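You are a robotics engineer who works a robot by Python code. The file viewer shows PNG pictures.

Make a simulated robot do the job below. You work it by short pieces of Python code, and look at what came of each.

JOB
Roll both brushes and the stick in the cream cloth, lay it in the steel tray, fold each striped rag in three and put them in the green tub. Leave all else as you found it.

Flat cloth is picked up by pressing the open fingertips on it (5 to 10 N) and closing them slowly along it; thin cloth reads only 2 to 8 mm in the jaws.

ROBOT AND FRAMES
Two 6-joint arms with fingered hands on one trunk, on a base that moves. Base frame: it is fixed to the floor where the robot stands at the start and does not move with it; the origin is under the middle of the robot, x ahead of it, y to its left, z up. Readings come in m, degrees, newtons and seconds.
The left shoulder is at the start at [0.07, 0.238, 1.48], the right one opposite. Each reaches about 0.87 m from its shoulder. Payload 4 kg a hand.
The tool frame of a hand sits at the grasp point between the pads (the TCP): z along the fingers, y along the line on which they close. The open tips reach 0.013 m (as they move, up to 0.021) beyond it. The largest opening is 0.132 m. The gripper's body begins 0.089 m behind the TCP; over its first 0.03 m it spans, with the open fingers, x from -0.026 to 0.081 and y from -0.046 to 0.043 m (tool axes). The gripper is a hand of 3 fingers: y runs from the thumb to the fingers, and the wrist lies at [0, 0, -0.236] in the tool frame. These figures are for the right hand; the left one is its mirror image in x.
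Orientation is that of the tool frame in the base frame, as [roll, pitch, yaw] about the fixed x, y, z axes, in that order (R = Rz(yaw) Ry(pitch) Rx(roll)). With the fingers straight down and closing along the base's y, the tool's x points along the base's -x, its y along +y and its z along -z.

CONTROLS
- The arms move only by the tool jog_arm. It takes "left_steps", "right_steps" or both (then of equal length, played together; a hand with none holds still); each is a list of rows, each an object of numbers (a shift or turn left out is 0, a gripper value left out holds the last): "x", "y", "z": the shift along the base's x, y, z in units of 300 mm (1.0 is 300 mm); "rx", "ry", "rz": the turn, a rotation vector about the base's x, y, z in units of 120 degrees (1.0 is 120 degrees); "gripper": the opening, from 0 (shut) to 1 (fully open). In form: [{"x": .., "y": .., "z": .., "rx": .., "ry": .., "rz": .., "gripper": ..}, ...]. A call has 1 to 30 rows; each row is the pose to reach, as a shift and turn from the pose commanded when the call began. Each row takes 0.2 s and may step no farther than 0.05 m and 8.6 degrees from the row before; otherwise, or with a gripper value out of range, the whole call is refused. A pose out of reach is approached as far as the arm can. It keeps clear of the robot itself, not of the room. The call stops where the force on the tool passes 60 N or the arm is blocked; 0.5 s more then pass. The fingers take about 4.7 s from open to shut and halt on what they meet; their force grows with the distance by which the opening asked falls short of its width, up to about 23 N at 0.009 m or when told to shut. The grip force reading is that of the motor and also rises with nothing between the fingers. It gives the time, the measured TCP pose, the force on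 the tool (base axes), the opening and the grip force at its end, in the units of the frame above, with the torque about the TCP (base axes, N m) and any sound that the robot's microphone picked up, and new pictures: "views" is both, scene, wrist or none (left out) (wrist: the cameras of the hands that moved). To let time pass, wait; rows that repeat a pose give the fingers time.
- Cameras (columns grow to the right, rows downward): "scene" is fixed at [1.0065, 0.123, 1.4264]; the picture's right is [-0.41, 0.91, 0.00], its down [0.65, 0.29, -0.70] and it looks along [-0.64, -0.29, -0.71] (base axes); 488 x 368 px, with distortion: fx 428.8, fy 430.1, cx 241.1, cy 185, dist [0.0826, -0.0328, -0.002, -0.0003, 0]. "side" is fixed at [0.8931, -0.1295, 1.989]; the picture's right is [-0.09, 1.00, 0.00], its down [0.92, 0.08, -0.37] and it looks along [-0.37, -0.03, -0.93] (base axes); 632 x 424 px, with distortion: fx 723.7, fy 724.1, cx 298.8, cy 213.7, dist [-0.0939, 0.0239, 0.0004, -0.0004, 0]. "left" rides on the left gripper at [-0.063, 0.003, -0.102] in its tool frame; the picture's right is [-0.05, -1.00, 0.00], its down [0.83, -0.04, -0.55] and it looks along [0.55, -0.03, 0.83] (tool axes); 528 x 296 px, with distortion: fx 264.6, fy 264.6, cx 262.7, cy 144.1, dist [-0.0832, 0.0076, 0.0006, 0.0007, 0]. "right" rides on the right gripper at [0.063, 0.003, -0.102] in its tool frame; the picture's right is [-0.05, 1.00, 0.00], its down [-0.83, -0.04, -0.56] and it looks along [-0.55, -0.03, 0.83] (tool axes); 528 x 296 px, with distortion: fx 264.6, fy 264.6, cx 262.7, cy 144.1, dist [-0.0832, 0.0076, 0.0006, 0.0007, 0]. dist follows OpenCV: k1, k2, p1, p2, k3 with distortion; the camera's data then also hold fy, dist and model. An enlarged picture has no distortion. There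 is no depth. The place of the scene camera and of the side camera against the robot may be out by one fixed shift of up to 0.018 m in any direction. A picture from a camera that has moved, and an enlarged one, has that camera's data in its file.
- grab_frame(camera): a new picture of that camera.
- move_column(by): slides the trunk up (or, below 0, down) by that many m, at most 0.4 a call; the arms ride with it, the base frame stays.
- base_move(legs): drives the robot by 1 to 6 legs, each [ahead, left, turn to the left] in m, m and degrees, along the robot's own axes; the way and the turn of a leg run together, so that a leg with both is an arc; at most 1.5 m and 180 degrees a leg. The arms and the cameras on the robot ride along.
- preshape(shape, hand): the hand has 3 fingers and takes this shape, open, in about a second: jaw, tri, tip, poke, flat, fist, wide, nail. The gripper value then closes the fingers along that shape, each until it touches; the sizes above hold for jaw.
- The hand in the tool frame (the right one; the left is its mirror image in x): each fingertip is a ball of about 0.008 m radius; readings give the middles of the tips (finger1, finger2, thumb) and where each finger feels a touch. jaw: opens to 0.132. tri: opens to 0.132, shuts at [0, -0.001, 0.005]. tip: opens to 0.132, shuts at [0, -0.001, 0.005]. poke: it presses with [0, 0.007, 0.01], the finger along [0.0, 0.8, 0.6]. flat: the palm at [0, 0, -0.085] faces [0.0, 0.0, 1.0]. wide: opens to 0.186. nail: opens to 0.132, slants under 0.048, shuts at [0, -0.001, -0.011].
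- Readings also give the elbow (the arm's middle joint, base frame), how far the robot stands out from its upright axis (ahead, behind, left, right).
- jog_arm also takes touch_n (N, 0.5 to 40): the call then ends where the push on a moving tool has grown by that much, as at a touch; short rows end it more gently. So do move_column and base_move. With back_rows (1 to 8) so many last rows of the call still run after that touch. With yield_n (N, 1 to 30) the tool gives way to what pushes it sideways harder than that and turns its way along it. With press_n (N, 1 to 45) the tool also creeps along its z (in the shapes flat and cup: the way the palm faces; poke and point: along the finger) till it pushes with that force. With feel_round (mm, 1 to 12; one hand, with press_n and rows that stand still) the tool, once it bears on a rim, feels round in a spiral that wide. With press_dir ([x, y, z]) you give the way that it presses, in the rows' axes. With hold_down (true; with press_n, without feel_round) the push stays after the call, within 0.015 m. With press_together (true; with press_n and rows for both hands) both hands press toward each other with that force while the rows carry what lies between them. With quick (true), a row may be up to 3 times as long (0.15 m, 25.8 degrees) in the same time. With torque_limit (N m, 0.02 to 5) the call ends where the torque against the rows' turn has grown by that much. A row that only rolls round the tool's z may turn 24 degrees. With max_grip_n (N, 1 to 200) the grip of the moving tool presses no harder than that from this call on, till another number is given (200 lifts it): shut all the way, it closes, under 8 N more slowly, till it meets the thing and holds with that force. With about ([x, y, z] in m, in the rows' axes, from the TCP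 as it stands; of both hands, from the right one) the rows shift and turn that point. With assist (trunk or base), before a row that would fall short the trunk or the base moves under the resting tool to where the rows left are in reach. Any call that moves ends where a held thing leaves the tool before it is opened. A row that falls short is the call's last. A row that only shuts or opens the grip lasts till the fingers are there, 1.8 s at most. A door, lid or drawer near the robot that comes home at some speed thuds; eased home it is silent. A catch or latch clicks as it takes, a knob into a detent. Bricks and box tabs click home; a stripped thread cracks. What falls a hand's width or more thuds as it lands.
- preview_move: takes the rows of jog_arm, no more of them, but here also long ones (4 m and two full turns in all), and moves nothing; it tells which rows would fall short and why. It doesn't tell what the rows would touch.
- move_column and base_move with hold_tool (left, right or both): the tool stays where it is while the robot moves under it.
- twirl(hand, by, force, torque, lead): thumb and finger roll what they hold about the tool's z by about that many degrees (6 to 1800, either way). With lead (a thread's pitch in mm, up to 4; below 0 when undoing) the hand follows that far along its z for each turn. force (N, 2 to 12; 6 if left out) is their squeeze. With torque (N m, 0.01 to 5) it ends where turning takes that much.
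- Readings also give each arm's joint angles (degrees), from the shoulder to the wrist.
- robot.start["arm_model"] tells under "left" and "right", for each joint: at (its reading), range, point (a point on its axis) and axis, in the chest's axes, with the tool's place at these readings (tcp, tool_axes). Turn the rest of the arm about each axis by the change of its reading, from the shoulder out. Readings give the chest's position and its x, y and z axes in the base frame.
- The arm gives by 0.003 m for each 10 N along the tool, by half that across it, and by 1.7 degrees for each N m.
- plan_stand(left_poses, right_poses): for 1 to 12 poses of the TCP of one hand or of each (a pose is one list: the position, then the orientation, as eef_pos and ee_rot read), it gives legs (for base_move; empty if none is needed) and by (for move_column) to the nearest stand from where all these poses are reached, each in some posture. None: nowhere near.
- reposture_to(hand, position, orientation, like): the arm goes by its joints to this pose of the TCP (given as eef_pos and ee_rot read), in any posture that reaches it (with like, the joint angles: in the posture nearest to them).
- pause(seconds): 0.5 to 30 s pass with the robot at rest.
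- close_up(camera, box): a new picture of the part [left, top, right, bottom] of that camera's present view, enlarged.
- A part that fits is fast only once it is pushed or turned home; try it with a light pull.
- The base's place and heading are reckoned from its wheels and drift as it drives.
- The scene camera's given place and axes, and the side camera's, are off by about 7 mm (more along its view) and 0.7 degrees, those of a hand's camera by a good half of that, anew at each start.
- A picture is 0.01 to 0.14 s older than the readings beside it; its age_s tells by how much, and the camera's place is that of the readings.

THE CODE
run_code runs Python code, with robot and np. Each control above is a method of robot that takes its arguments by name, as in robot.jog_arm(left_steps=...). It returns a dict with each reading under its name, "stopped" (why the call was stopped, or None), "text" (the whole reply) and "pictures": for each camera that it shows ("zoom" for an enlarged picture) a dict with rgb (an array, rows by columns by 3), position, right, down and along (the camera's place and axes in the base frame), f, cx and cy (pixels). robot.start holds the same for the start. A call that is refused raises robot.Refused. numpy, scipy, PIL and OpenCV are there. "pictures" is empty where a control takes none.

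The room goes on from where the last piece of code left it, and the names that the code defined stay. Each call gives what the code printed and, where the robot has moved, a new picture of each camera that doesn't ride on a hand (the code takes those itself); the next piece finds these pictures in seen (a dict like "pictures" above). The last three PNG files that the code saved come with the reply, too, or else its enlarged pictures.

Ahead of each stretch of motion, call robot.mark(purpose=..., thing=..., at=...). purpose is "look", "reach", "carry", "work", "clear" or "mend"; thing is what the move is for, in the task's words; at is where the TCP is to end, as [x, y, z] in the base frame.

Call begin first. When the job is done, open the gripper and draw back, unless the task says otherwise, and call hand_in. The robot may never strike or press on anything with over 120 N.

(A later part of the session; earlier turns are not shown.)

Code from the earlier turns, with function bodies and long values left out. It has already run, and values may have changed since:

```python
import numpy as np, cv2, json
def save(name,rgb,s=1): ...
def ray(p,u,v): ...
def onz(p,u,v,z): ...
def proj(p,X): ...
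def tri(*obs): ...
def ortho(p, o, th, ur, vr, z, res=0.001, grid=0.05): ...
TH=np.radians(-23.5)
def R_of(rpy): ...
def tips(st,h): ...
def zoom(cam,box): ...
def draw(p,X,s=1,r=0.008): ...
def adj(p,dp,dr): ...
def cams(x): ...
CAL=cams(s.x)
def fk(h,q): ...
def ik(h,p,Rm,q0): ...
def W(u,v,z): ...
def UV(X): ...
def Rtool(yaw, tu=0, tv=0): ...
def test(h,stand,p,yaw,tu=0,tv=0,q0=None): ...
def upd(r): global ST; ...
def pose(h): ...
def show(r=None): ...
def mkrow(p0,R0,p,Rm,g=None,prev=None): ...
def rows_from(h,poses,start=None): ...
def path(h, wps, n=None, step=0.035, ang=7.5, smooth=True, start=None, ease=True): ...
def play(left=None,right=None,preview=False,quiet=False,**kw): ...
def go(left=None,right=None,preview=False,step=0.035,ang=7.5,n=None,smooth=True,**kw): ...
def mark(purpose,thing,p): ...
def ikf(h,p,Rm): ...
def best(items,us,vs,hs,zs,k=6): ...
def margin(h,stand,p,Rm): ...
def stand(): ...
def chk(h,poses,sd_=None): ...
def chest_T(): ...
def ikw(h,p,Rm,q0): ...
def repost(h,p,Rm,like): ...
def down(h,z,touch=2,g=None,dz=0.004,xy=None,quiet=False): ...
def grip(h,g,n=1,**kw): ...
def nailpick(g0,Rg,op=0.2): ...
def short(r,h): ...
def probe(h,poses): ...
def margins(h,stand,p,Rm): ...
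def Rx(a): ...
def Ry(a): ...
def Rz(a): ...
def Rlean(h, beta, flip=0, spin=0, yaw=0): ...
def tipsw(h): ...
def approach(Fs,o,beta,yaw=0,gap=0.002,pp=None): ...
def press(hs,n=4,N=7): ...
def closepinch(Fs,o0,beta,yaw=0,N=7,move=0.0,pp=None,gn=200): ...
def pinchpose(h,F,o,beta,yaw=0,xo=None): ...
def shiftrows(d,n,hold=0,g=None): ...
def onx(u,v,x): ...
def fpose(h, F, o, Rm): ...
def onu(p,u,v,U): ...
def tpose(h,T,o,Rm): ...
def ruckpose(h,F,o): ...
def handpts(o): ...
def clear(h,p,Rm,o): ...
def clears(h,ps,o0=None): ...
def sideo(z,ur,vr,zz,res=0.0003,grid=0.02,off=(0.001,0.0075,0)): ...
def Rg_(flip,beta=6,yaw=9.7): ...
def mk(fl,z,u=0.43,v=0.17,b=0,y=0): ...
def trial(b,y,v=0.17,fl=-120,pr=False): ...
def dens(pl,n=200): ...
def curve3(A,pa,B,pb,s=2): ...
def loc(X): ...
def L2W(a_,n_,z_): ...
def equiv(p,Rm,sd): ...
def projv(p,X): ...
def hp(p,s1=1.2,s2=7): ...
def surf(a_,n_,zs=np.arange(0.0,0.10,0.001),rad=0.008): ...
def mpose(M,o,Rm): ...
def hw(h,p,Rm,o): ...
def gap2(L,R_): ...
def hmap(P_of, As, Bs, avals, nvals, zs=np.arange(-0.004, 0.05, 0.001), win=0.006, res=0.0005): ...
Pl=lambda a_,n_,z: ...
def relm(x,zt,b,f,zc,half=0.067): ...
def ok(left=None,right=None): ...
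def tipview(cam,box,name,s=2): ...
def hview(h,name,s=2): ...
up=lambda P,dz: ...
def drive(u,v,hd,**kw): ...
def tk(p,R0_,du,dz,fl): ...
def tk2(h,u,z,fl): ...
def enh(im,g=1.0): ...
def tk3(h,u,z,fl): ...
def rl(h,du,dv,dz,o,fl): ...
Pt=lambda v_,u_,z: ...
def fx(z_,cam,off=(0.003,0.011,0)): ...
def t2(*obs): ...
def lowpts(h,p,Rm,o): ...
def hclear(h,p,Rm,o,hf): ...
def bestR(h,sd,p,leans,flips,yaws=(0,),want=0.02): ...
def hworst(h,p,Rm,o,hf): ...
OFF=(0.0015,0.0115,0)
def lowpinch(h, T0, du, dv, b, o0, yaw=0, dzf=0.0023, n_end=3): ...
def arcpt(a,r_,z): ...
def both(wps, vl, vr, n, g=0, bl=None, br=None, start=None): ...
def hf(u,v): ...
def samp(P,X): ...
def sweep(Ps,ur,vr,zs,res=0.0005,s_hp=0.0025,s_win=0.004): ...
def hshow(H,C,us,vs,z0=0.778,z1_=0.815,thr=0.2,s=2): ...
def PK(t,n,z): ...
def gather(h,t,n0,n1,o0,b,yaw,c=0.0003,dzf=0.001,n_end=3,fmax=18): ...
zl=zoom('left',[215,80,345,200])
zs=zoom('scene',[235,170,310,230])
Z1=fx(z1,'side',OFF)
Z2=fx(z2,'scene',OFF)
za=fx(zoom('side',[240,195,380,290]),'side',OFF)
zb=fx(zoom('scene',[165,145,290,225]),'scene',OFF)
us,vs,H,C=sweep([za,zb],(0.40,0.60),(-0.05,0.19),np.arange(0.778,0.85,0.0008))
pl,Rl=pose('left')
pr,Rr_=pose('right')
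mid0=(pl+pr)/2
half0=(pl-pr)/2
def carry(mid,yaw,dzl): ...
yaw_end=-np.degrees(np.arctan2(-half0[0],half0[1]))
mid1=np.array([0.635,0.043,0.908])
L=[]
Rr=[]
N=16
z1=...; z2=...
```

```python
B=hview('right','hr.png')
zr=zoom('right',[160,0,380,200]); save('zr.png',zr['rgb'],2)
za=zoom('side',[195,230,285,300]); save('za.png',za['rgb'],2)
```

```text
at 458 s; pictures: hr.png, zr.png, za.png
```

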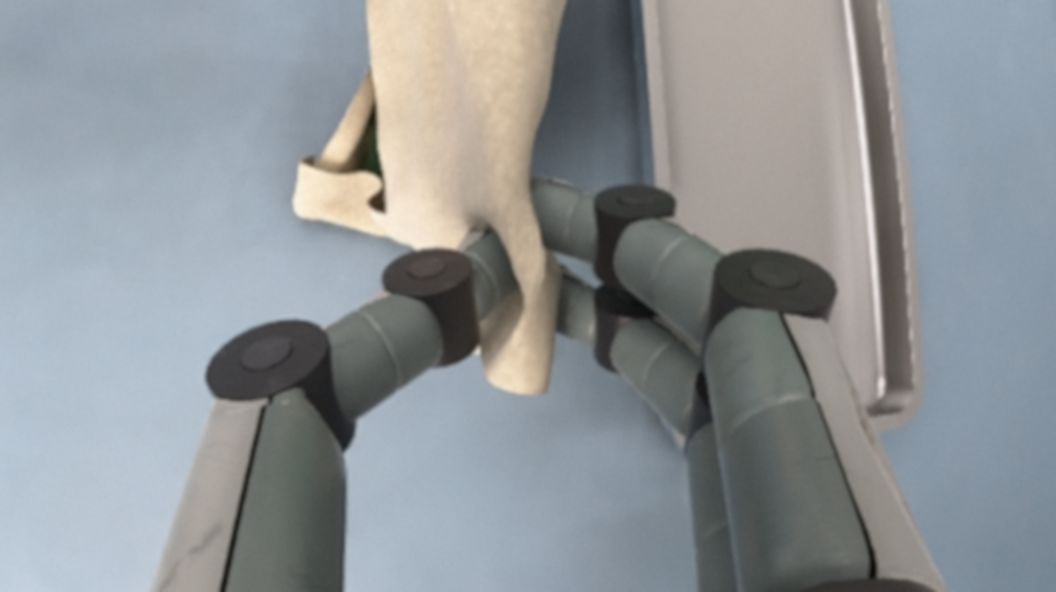

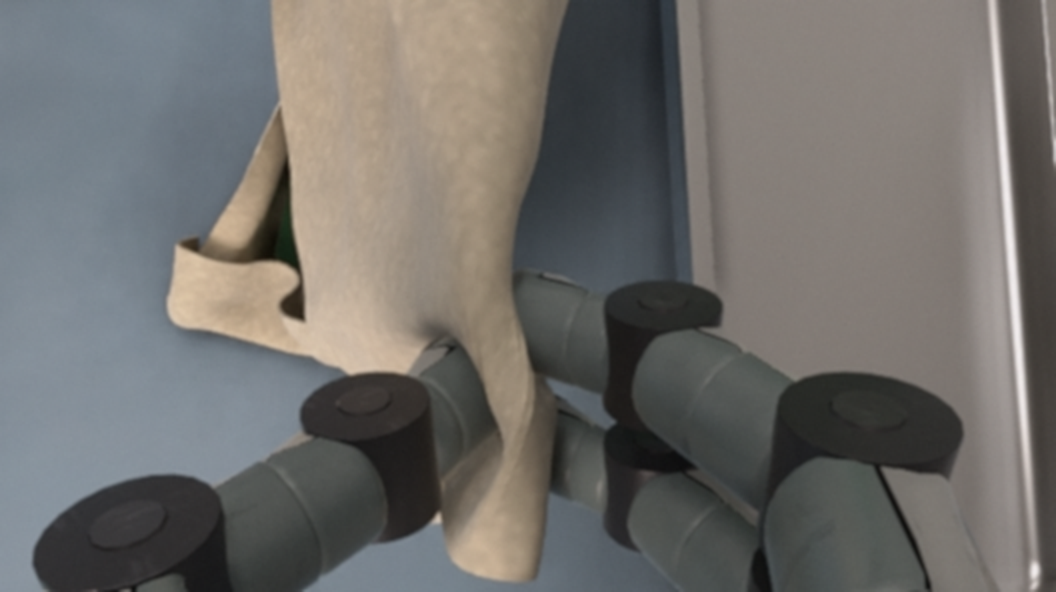

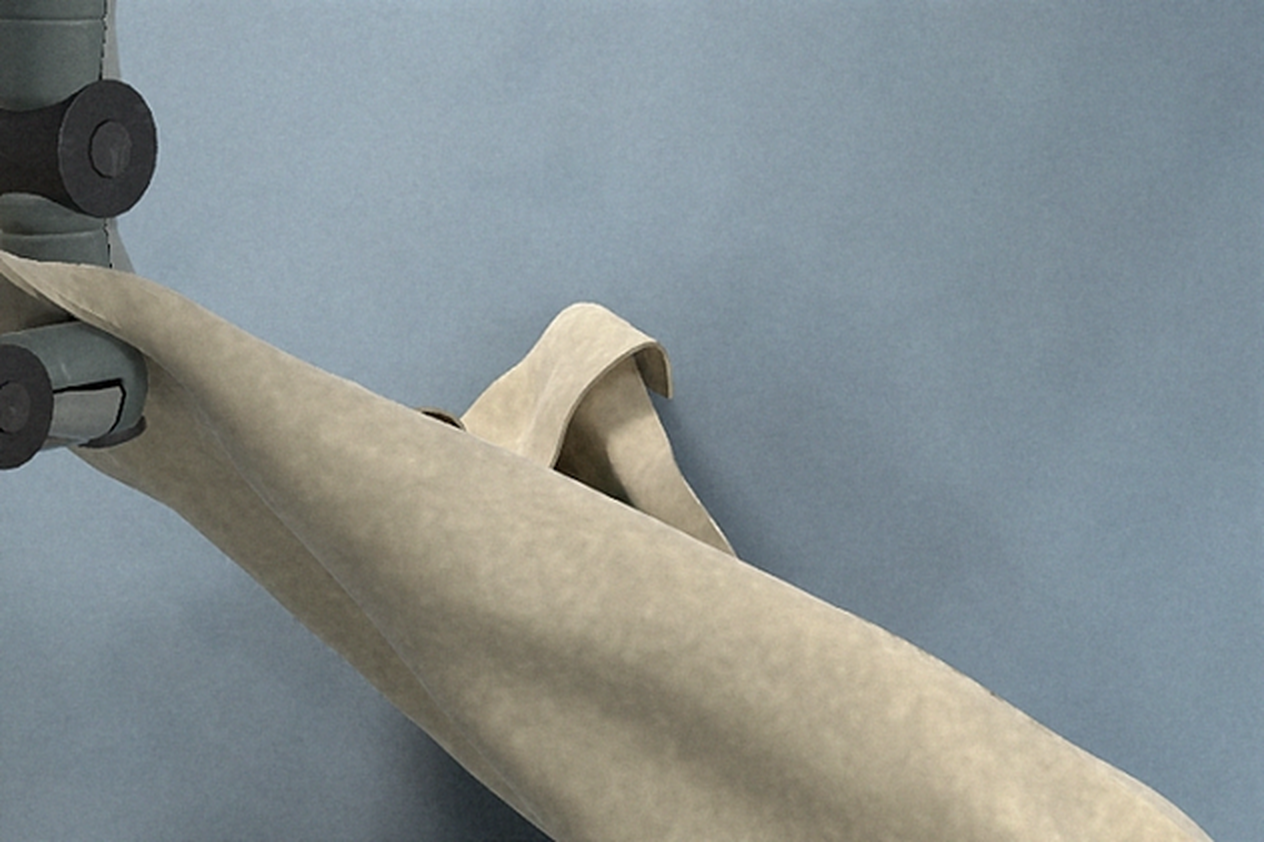

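```python
print(CAL.keys())
ZA=fx(za,'side',OFF); ZR=adj(zr,*CAL['right']) if 'right' in CAL else zr
print('corner',t2((ZA,670,397),(ZR,198,238)))
print('pocket tip',t2((ZA,585,303),(ZR,168,310)))
print('edge bend',t2((ZA,655,342),(ZR,177,245)))
print(curve3(ZA,[(650,395),(680,470),(735,555)],ZR,[(198,250),(225,205),(255,155),(282,105)]))
print(curve3(ZA,[(620,352),(580,395),(555,465)],ZR,[(177,245),(215,262),(280,260),(300,275),(282,305),(303,320)]))
for pt in [(275,5),(285,150),(300,280),(305,352),(345,372),(290,440),(435,520)]:
    print(pt,[np.round(UV(onz(ZR,pt[0]/2,pt[1]/2,z))[:2],3).tolist() for z in (0.79,0.81,0.83,0.85)])
zb=zoom('scene',[105,135,215,235]); save('zb.png',zb['rgb'],2)
zc=zoom('scene',[160,185,230,255]); save('zc.png',zc['rgb'],2)
```

```text
dict_keys(['scene', 'side', 'left'])
corner (array([ 0.5763, -0.0145,  0.796 ]), array([0.001, 0.001]))
pocket tip (array([ 0.568 , -0.0336,  0.7905]), array([0.0005, 0.0005]))
edge bend (array([ 0.572 , -0.0188,  0.8034]), array([0.0009, 0.0009]))
[[ 0.57648264 -0.01747768  0.7942      0.0005    ]
 [ 0.58560122 -0.00609781  0.8022      0.        ]
 [ 0.59251879  0.00683305  0.8013      0.        ]]
[[ 0.57583281 -0.02124965  0.8077      0.        ]
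 [ 0.58340866 -0.02362587  0.8051      0.0001    ]
 [ 0.5934326  -0.02210248  0.8023      0.        ]]
(275, 5) [[0.599, 0.057], [0.599, 0.045], [0.6, 0.033], [0.6, 0.021]]
(285, 150) [[0.601, 0.014], [0.601, 0.006], [0.601, -0.002], [0.601, -0.011]]
(300, 280) [[0.604, -0.024], [0.604, -0.029], [0.604, -0.034], [0.604, -0.039]]
(305, 352) [[0.605, -0.045], [0.605, -0.048], [0.605, -0.051], [0.604, -0.054]]
(345, 372) [[0.616, -0.051], [0.615, -0.053], [0.614, -0.056], [0.613, -0.058]]
(290, 440) [[0.6, -0.071], [0.6, -0.071], [0.601, -0.072], [0.601, -0.073]]
(435, 520) [[0.641, -0.096], [0.638, -0.094], [0.635, -0.093], [0.631, -0.091]]
at 458 s; pictures: zb.png, zc.png
```

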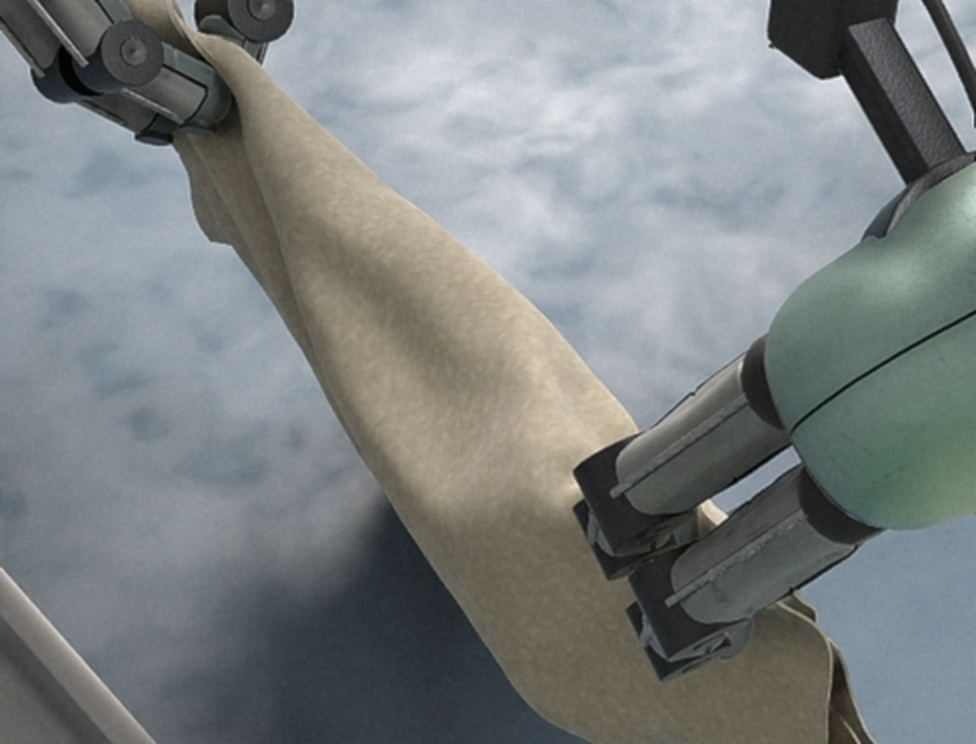

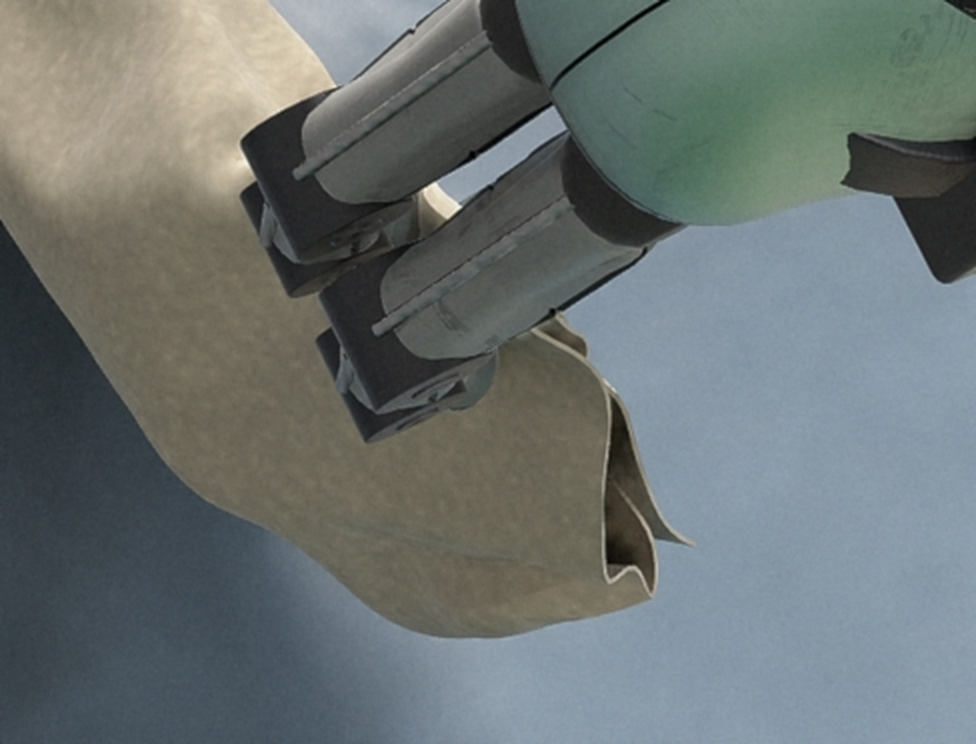

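```python
pl,Rl=pose('left'); pr,Rr_=pose('right')
mark('mend','rolled cream cloth',[0.603,0.186,0.817])
RL1=Rlean('left',38,-15); RR1=Rlean('right',38,-15)
L=path('left',[(np.array([0.590,0.172,0.872]),RL1,0),(np.array([0.585,0.182,0.845]),RL1,0),(np.array([0.603,0.186,0.817]),RL1,0)],n=13)
Rr=path('right',[(np.array([0.640,-0.045,0.888]),RR1,0),(np.array([0.655,-0.030,0.865]),RR1,0),(np.array([0.678,-0.024,0.838]),RR1,0)],n=13)
print([round(float(np.linalg.norm(a[0]-b[0])),3) for a,b in zip(L,Rr)])
print([round(float(np.linalg.norm(a[0]-np.array([0.572,-0.02,0.80]))),3) for a in L])
print([round(float(np.linalg.norm(a[0]-np.array([0.60,-0.025,0.785]))),3) for a in Rr])
print(chk('left',[(x[0],x[1]) for x in L]),chk('right',[(x[0],x[1]) for x in Rr]))
```

```text
[0.223, 0.219, 0.215, 0.213, 0.213, 0.214, 0.216, 0.218, 0.222, 0.224, 0.224, 0.224, 0.224]
[0.217, 0.214, 0.211, 0.209, 0.208, 0.206, 0.206, 0.206, 0.207, 0.207, 0.208, 0.208, 0.209]
[0.125, 0.121, 0.116, 0.112, 0.108, 0.104, 0.1, 0.097, 0.095, 0.094, 0.094, 0.094, 0.094]
(0.071, 'abd', 0) (0.05, 'abd', 7)
at 458 s; pictures: none, as the robot has not moved
```

```python
r=play(left=L,right=Rr)
z2=zoom('scene',[95,150,245,280]); save('z2.png',z2['rgb'],2)
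z1=zoom('side',[170,220,370,350]); save('z1.png',z1['rgb'],2)
A=hview('left','hl.png'); B=hview('right','hr.png')
save('hh.png',np.vstack([A['rgb'],B['rgb']]),2); save('z1.png',z1['rgb'],2); save('z2.png',z2['rgb'],2)
```

```text
left uvz [0.6026 0.1866 0.8171] z [ 0.21 -0.62 -0.76] y [0.97 0.   0.26] open 0.0022 gf 7.4 F [1.8 0.8 2.5] q [10.1, 8.0, 0.0, 84.3, 46.8, -82.0, -7.3]
right uvz [ 0.6783 -0.0239  0.8382] z [ 0.21  0.61 -0.76] y [ 0.97 -0.    0.26] open 0.0009 gf 7.2 F [-1.  -0.8  0.7] q [24.3, -3.3, 0.0, 69.1, 35.1, -79.7, -6.2]
t 461.4 stopped None chest [0.084 0.041 1.31 ] base [0.0912, 0.0031, -23.5]
  | left joints allow a turn about the tool's z of: [160.0, -180.0]
  | right joints allow a turn about the tool's z of: [170.0, -160.0]
at 461 s; pictures: scene, side, hh.png, z1.png, z2.png
```

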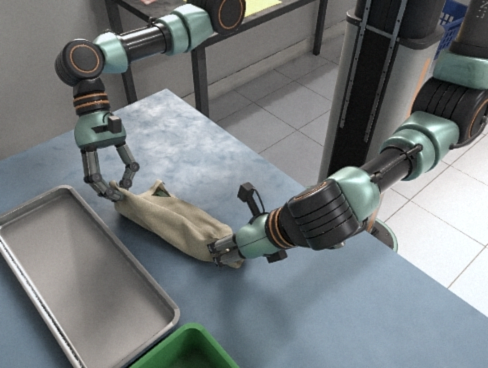

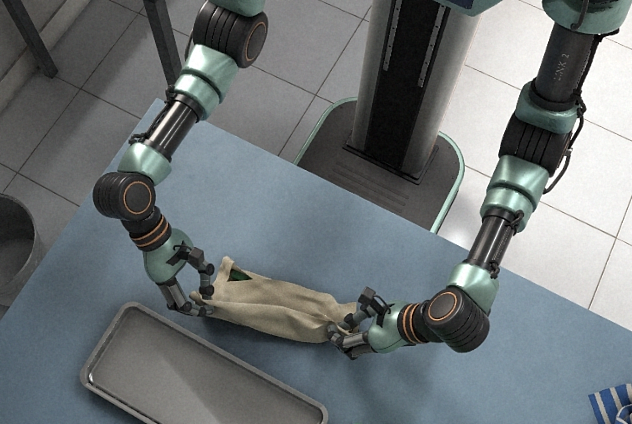

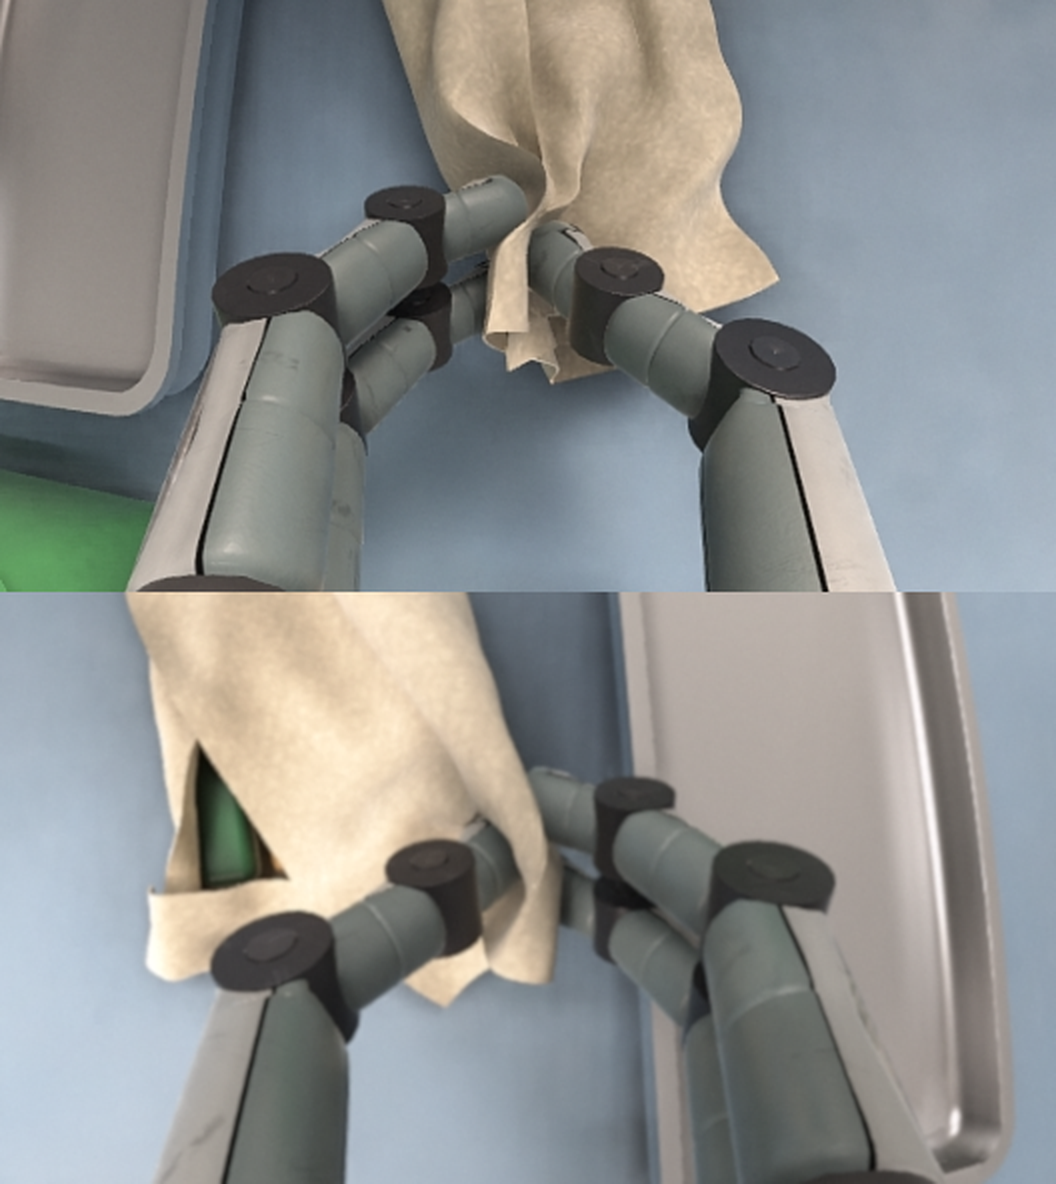

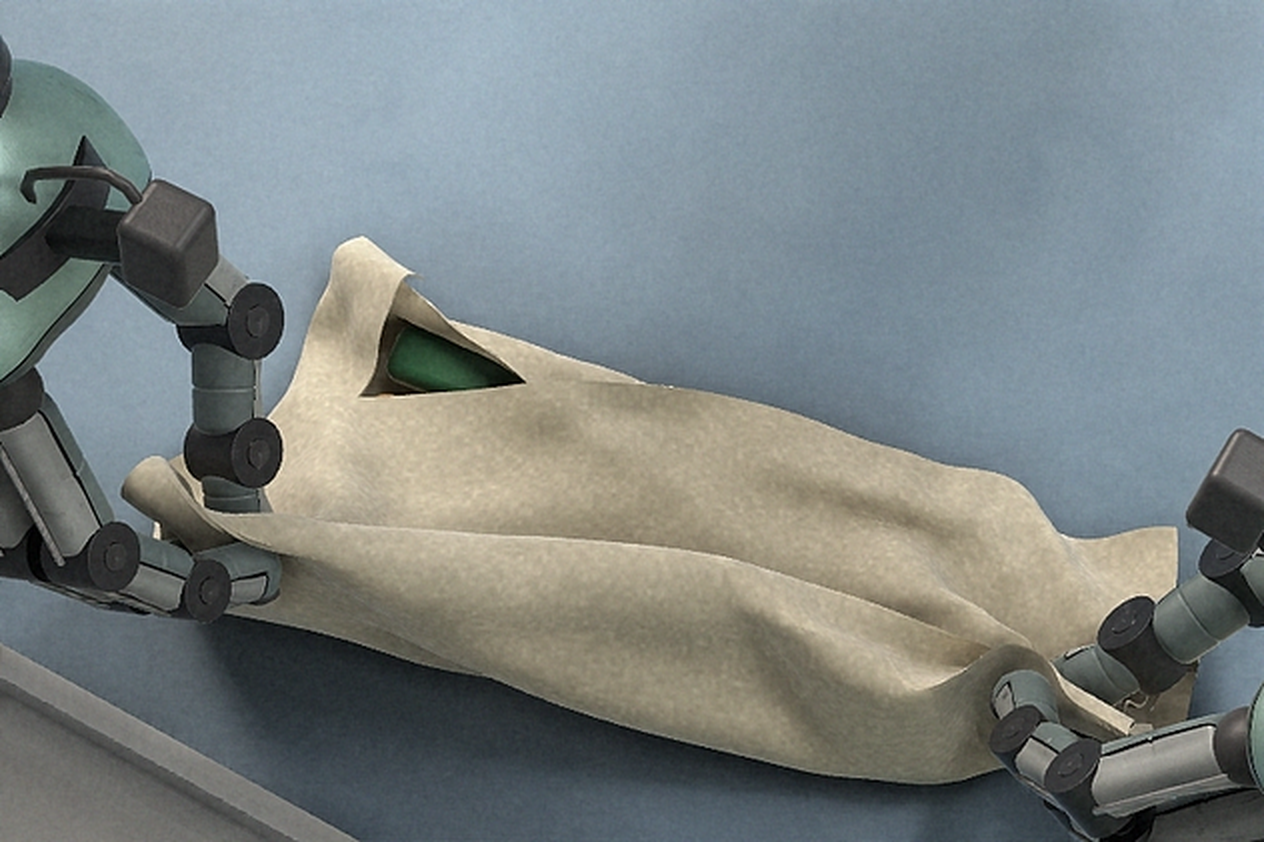

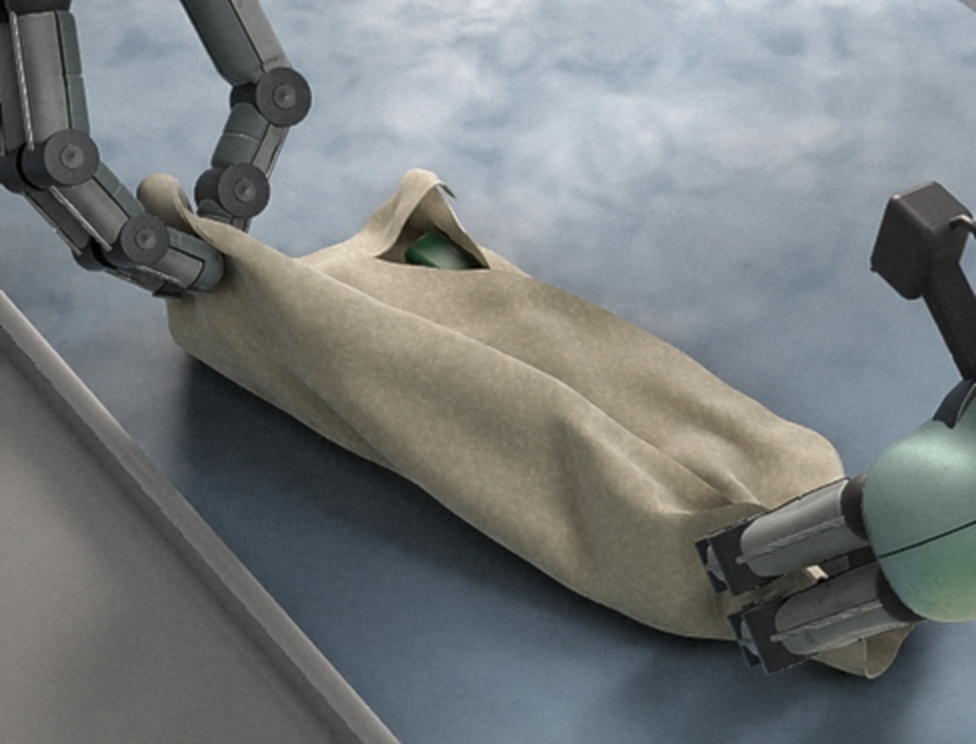

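```python
za=zoom('side',[185,248,260,318]); save('za.png',za['rgb'],2)
zr=zoom('right',[60,60,300,220]); save('zr.png',enh(zr['rgb']) if 'enh' in globals() else zr['rgb'],2)
zb=zoom('scene',[110,168,180,222]); save('zb.png',zb['rgb'],2)
```

```text
at 461 s; pictures: za.png, zr.png, zb.png
```

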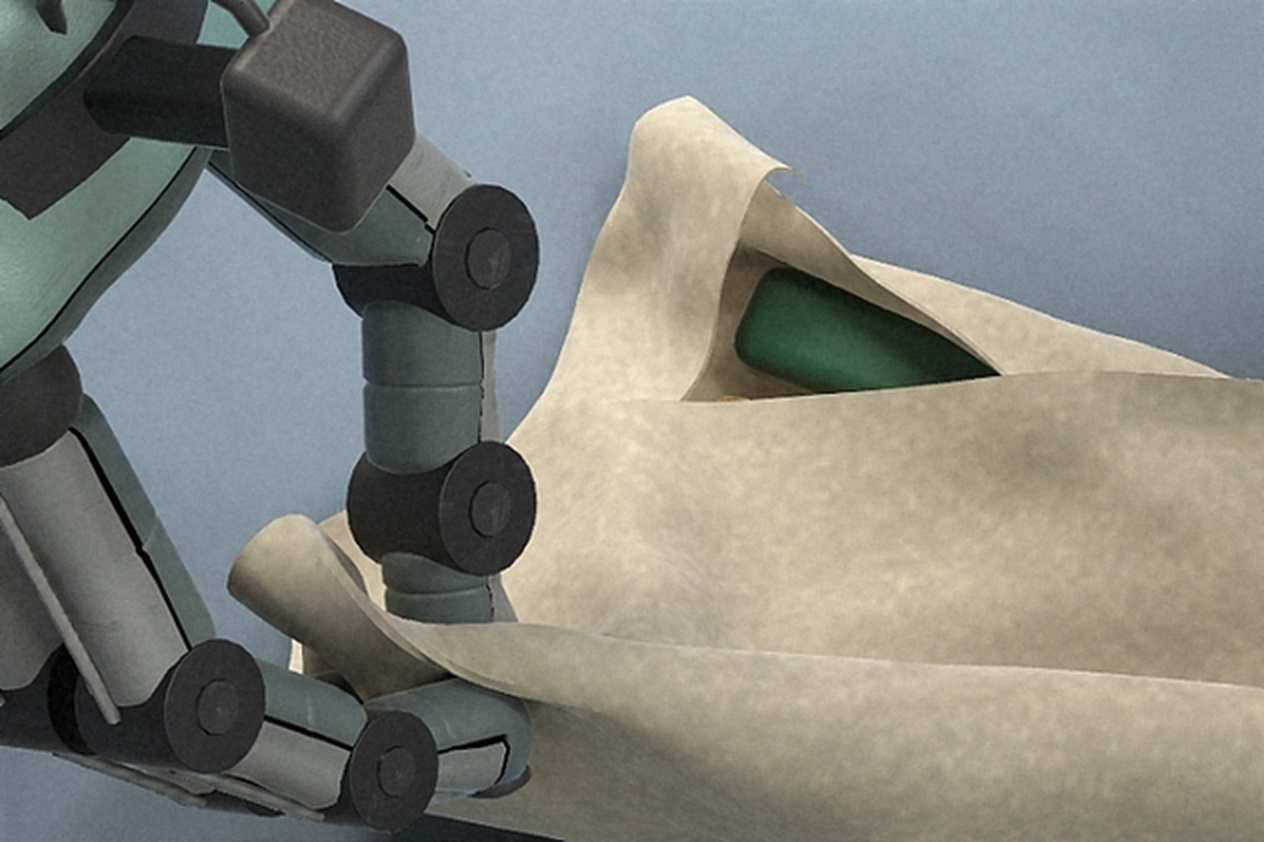

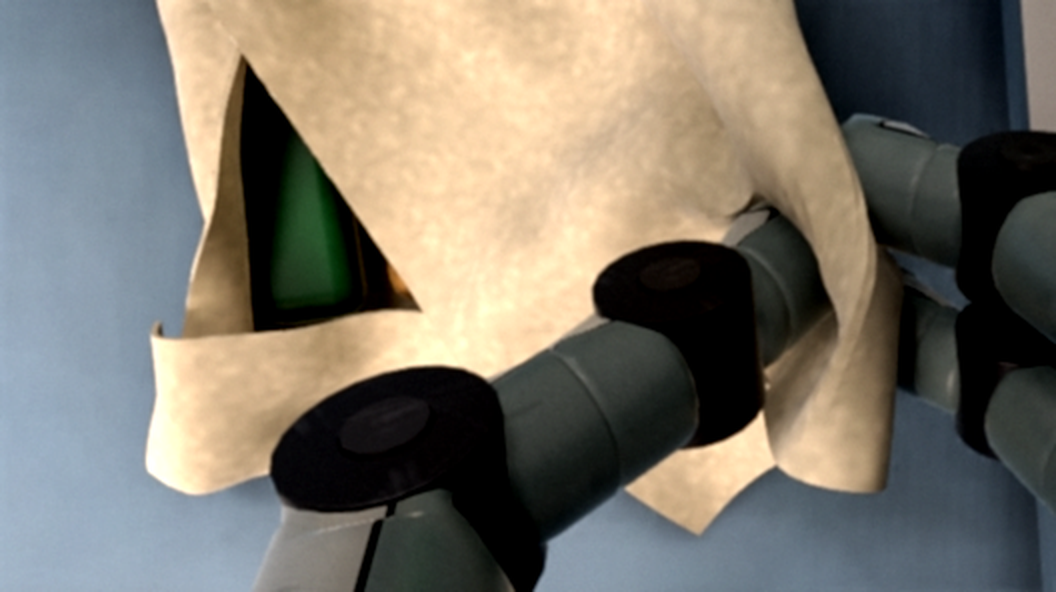

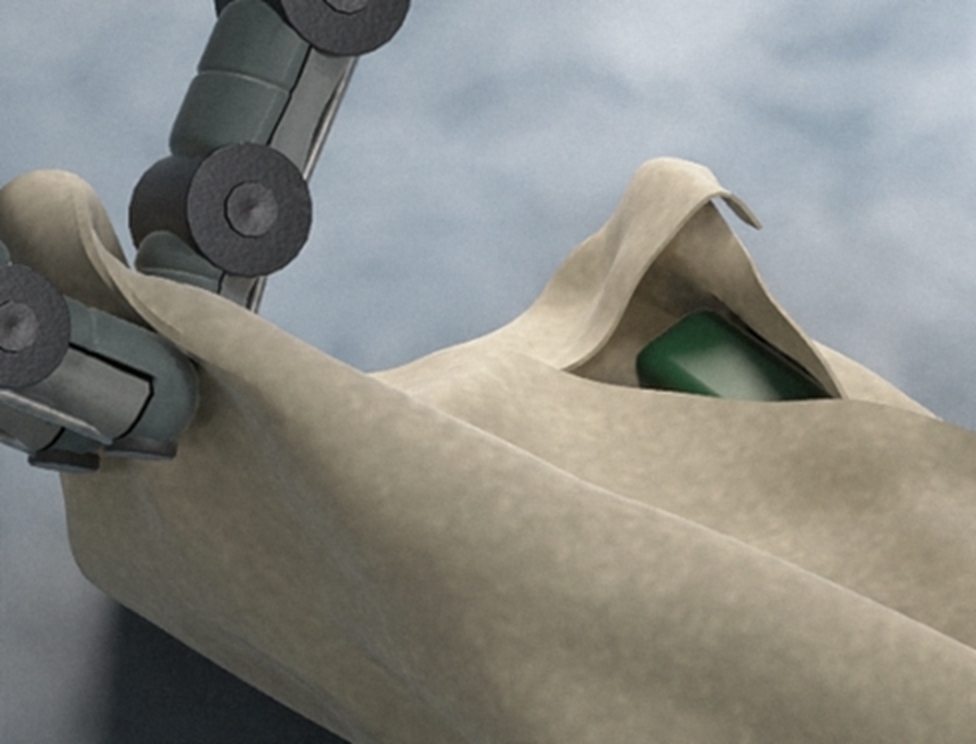

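```python
pl,Rl=pose('left'); pr,Rr_=pose('right')
mark('mend','cream cloth',[0.57,0.20,0.86])
L=[(pl+[0,0,0.001*i],Rl,0.024/0.132) for i in range(1,5)]; Rr=[(pr+[0,0,0.001*i],Rr_,0.024/0.132) for i in range(1,5)]
L+=path('left',[(pl+[-0.006,0.010,0.030],Rl,0.032/0.132),(pl+[-0.035,0.022,0.048],Rl,0.032/0.132)],n=6,start=(L[-1][0],Rl))
Rr+=path('right',[(pr+[-0.006,-0.014,0.026],Rr_,0.032/0.132),(pr+[-0.025,-0.045,0.036],Rr_,0.032/0.132)],n=6,start=(Rr[-1][0],Rr_))
if ok(L,Rr):
    r=play(left=L,right=Rr)
    z2=zoom('scene',[95,150,260,280]); save('z2.png',z2['rgb'],2)
    z1=zoom('side',[170,220,370,350]); save('z1.png',z1['rgb'],2)
    A=robot.grab_frame(camera='left')['pictures']['left']; B=robot.grab_frame(camera='right')['pictures']['right']
    save('hh.png',np.vstack([A['rgb'],B['rgb']]),2)
```

```text
left uvz [0.5674 0.208  0.8656] z [ 0.21 -0.62 -0.76] y [0.97 0.01 0.26] open 0.0316 gf 0.0 F [1.6 0.8 2.4] q [4.3, 14.4, 0.0, 99.1, 52.3, -86.9, 0.6]
right uvz [ 0.6528 -0.0688  0.8749] z [ 0.21  0.61 -0.76] y [ 0.96 -0.    0.26] open 0.031 gf 0.1 F [-0.9 -0.7  0.7] q [19.6, 2.6, 0.0, 82.6, 40.5, -87.6, -1.9]
t 463.8 stopped None chest [0.083 0.04  1.31 ] base [0.0912, 0.0031, -23.5]
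  | left joints allow a turn about the tool's z of: [170.0, -170.0]
  | right joints allow a turn about the tool's z of: [170.0, -170.0]
at 464 s; pictures: scene, side, z2.png, z1.png, hh.png
```

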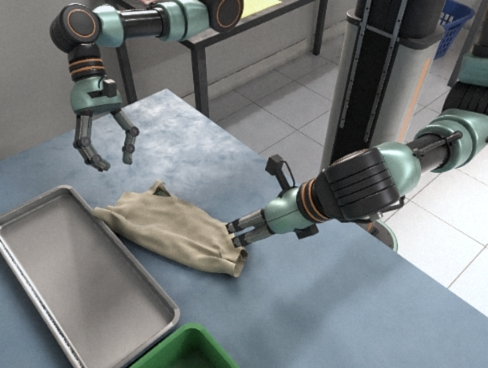

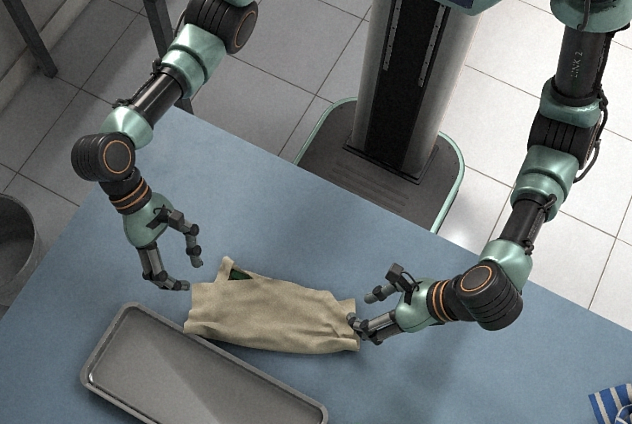

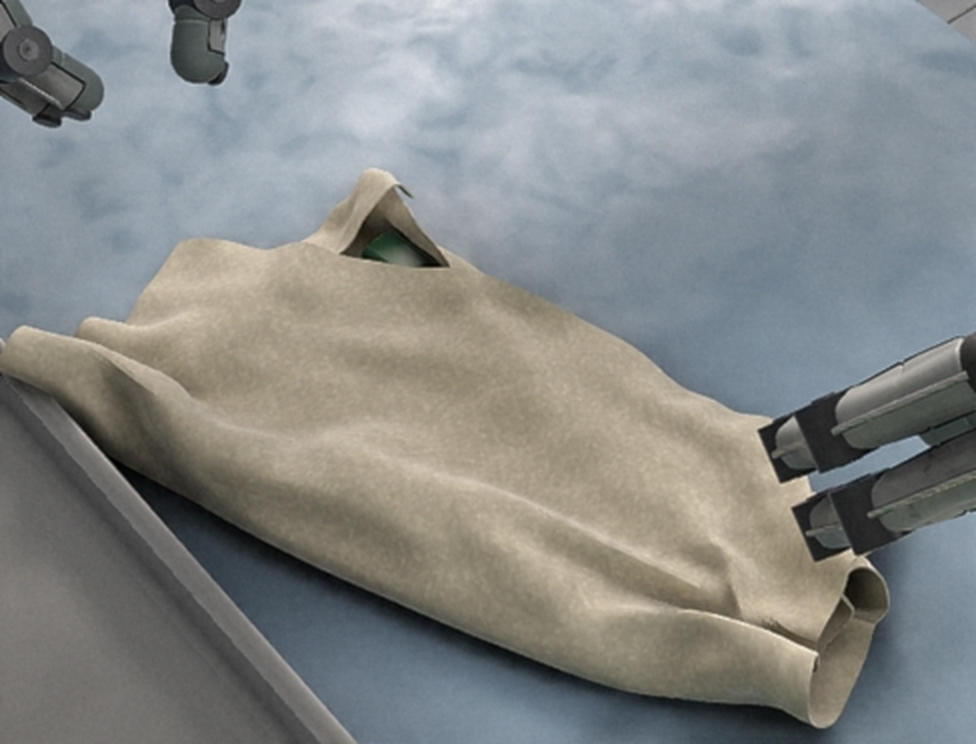

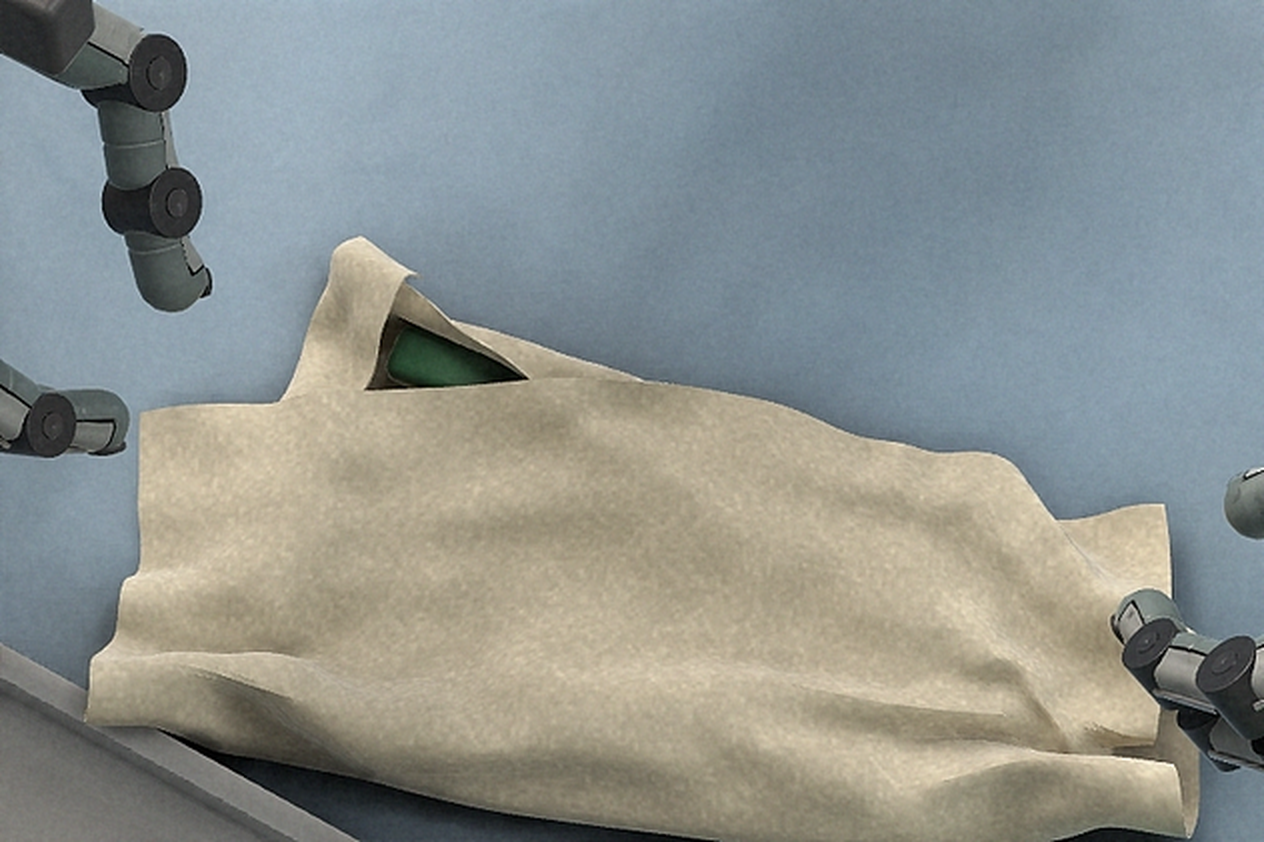

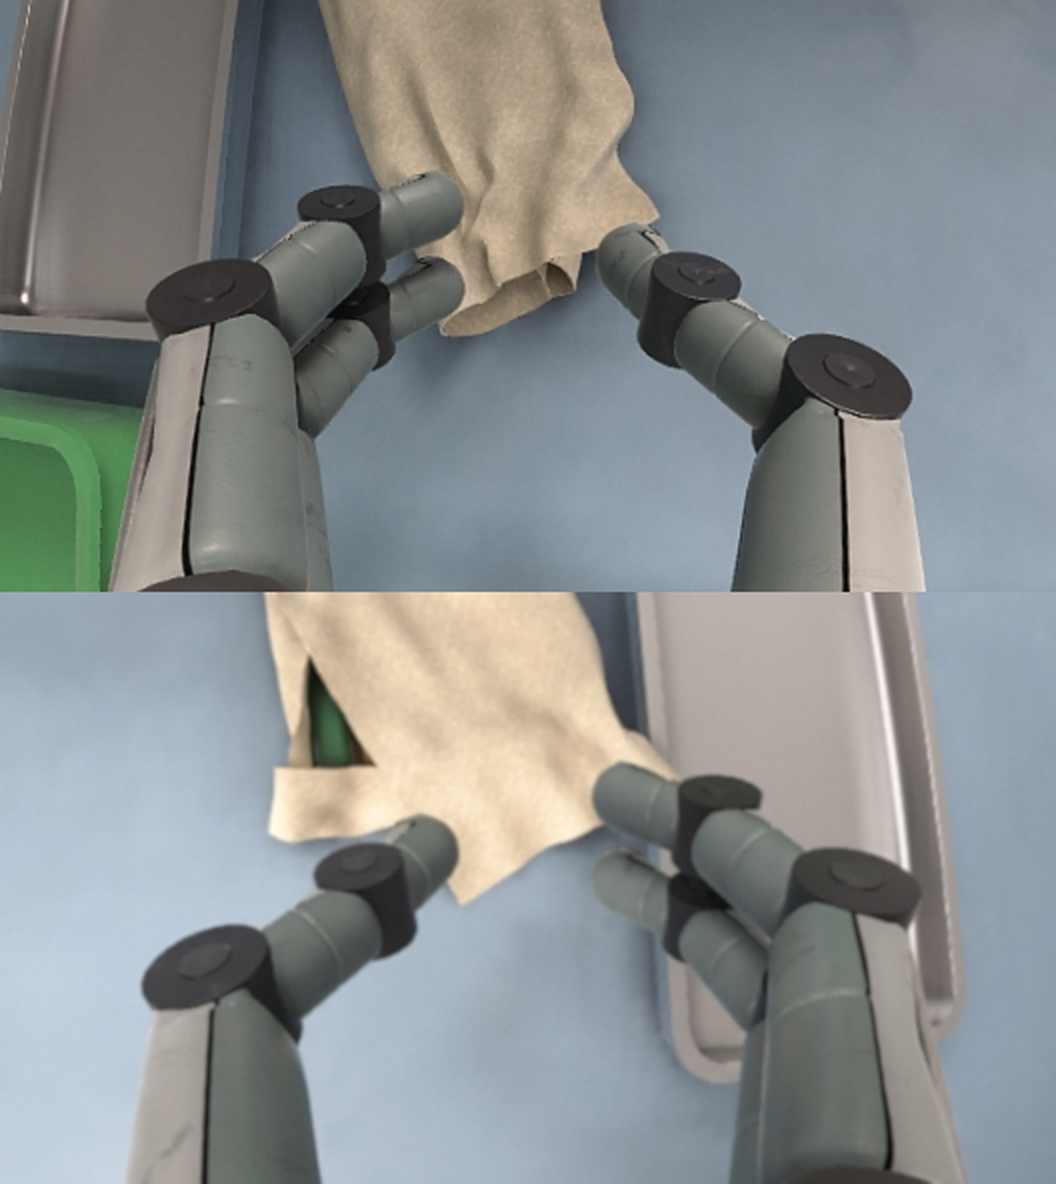

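```python
Z1=fx(z1,'side',OFF); Z2=fx(z2,'scene',OFF); AL=adj(A,*CAL['left'])
print('R corner',t2((Z1,140,412),(Z2,180,243),(B,462,903-592)))
print('L corner',t2((Z1,1165,505),(AL,660,218)))
print('L pleat',t2((Z1,1000,455),(AL,634,110)), t2((Z1,1057,520),(AL,617,160)))
print('F right',t2((Z1,86,722),(Z2,0,362)))
print('F left',t2((Z1,1188,835),(Z2,822,727),(AL,447,335)))
print('N left',t2((Z2,888,603),(AL,575,292)))
print('true edge R',curve3(Z1,[(160,407),(200,405),(240,404),(280,401),(370,389),(450,385),(525,379)],Z2,[(180,243),(200,239),(240,245),(275,249),(305,243),(342,254),(400,264),(448,267),(500,285)]))
print('side edge R',curve3(Z1,[(139,470),(141,520),(138,570),(122,585),(115,640),(92,660)],Z2,[(180,243),(160,272),(142,295),(128,322),(100,318),(82,322),(75,337),(40,330),(18,327),(0,355)]))
o=ortho(Z1,[0,0],TH,(0.48,0.74),(-0.11,0.25),0.795,0.0004,0.02); save('o.png',o)
zl=zoom('left',[250,20,360,160]); save('zl.png',zl['rgb'],2)
za=fx(zoom('side',[290,275,375,345]),'side',OFF); save('za.png',za['rgb'],2)
```

```text
R corner (array([ 0.6477, -0.0753,  0.7832]), array([0.0012, 0.0008, 0.0006]))
L corner (array([0.5361, 0.1803, 0.7851]), array([0.0021, 0.0021]))
L pleat (array([0.5457, 0.1361, 0.7842]), array([0.0003, 0.0003])) (array([0.5527, 0.1566, 0.7818]), array([0.0019, 0.0019]))
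F right (array([ 0.7309, -0.0353,  0.8169]), array([0.0002, 0.0002]))
F left (array([0.6143, 0.2272, 0.7868]), array([0.0008, 0.0014, 0.0018]))
N left (array([0.5662, 0.2064, 0.7816]), array([0.0003, 0.0003]))
true edge R [[ 0.6429357  -0.07200182  0.7831      0.0001    ]
 [ 0.63782776 -0.06200987  0.7858      0.        ]
 [ 0.63295508 -0.05180659  0.7884      0.0001    ]
 [ 0.62742849 -0.04210572  0.7909      0.        ]
 [ 0.61393907 -0.02136432  0.7949      0.0001    ]
 [ 0.60308527 -0.00242112  0.7972      0.0001    ]
 [ 0.5931685   0.01562099  0.8023      0.0001    ]]
side edge R [[ 0.66075865 -0.06785063  0.7825      0.        ]
 [ 0.6728199  -0.05922588  0.7854      0.0001    ]
 [ 0.6855311  -0.05184514  0.7888      0.0001    ]
 [ 0.69201838 -0.05196859  0.7946      0.        ]
 [ 0.70714981 -0.04288124  0.8055      0.0001    ]
 [ 0.71583008 -0.04303254  0.8148      0.        ]]
at 464 s; pictures: o.png, zl.png, za.png
```

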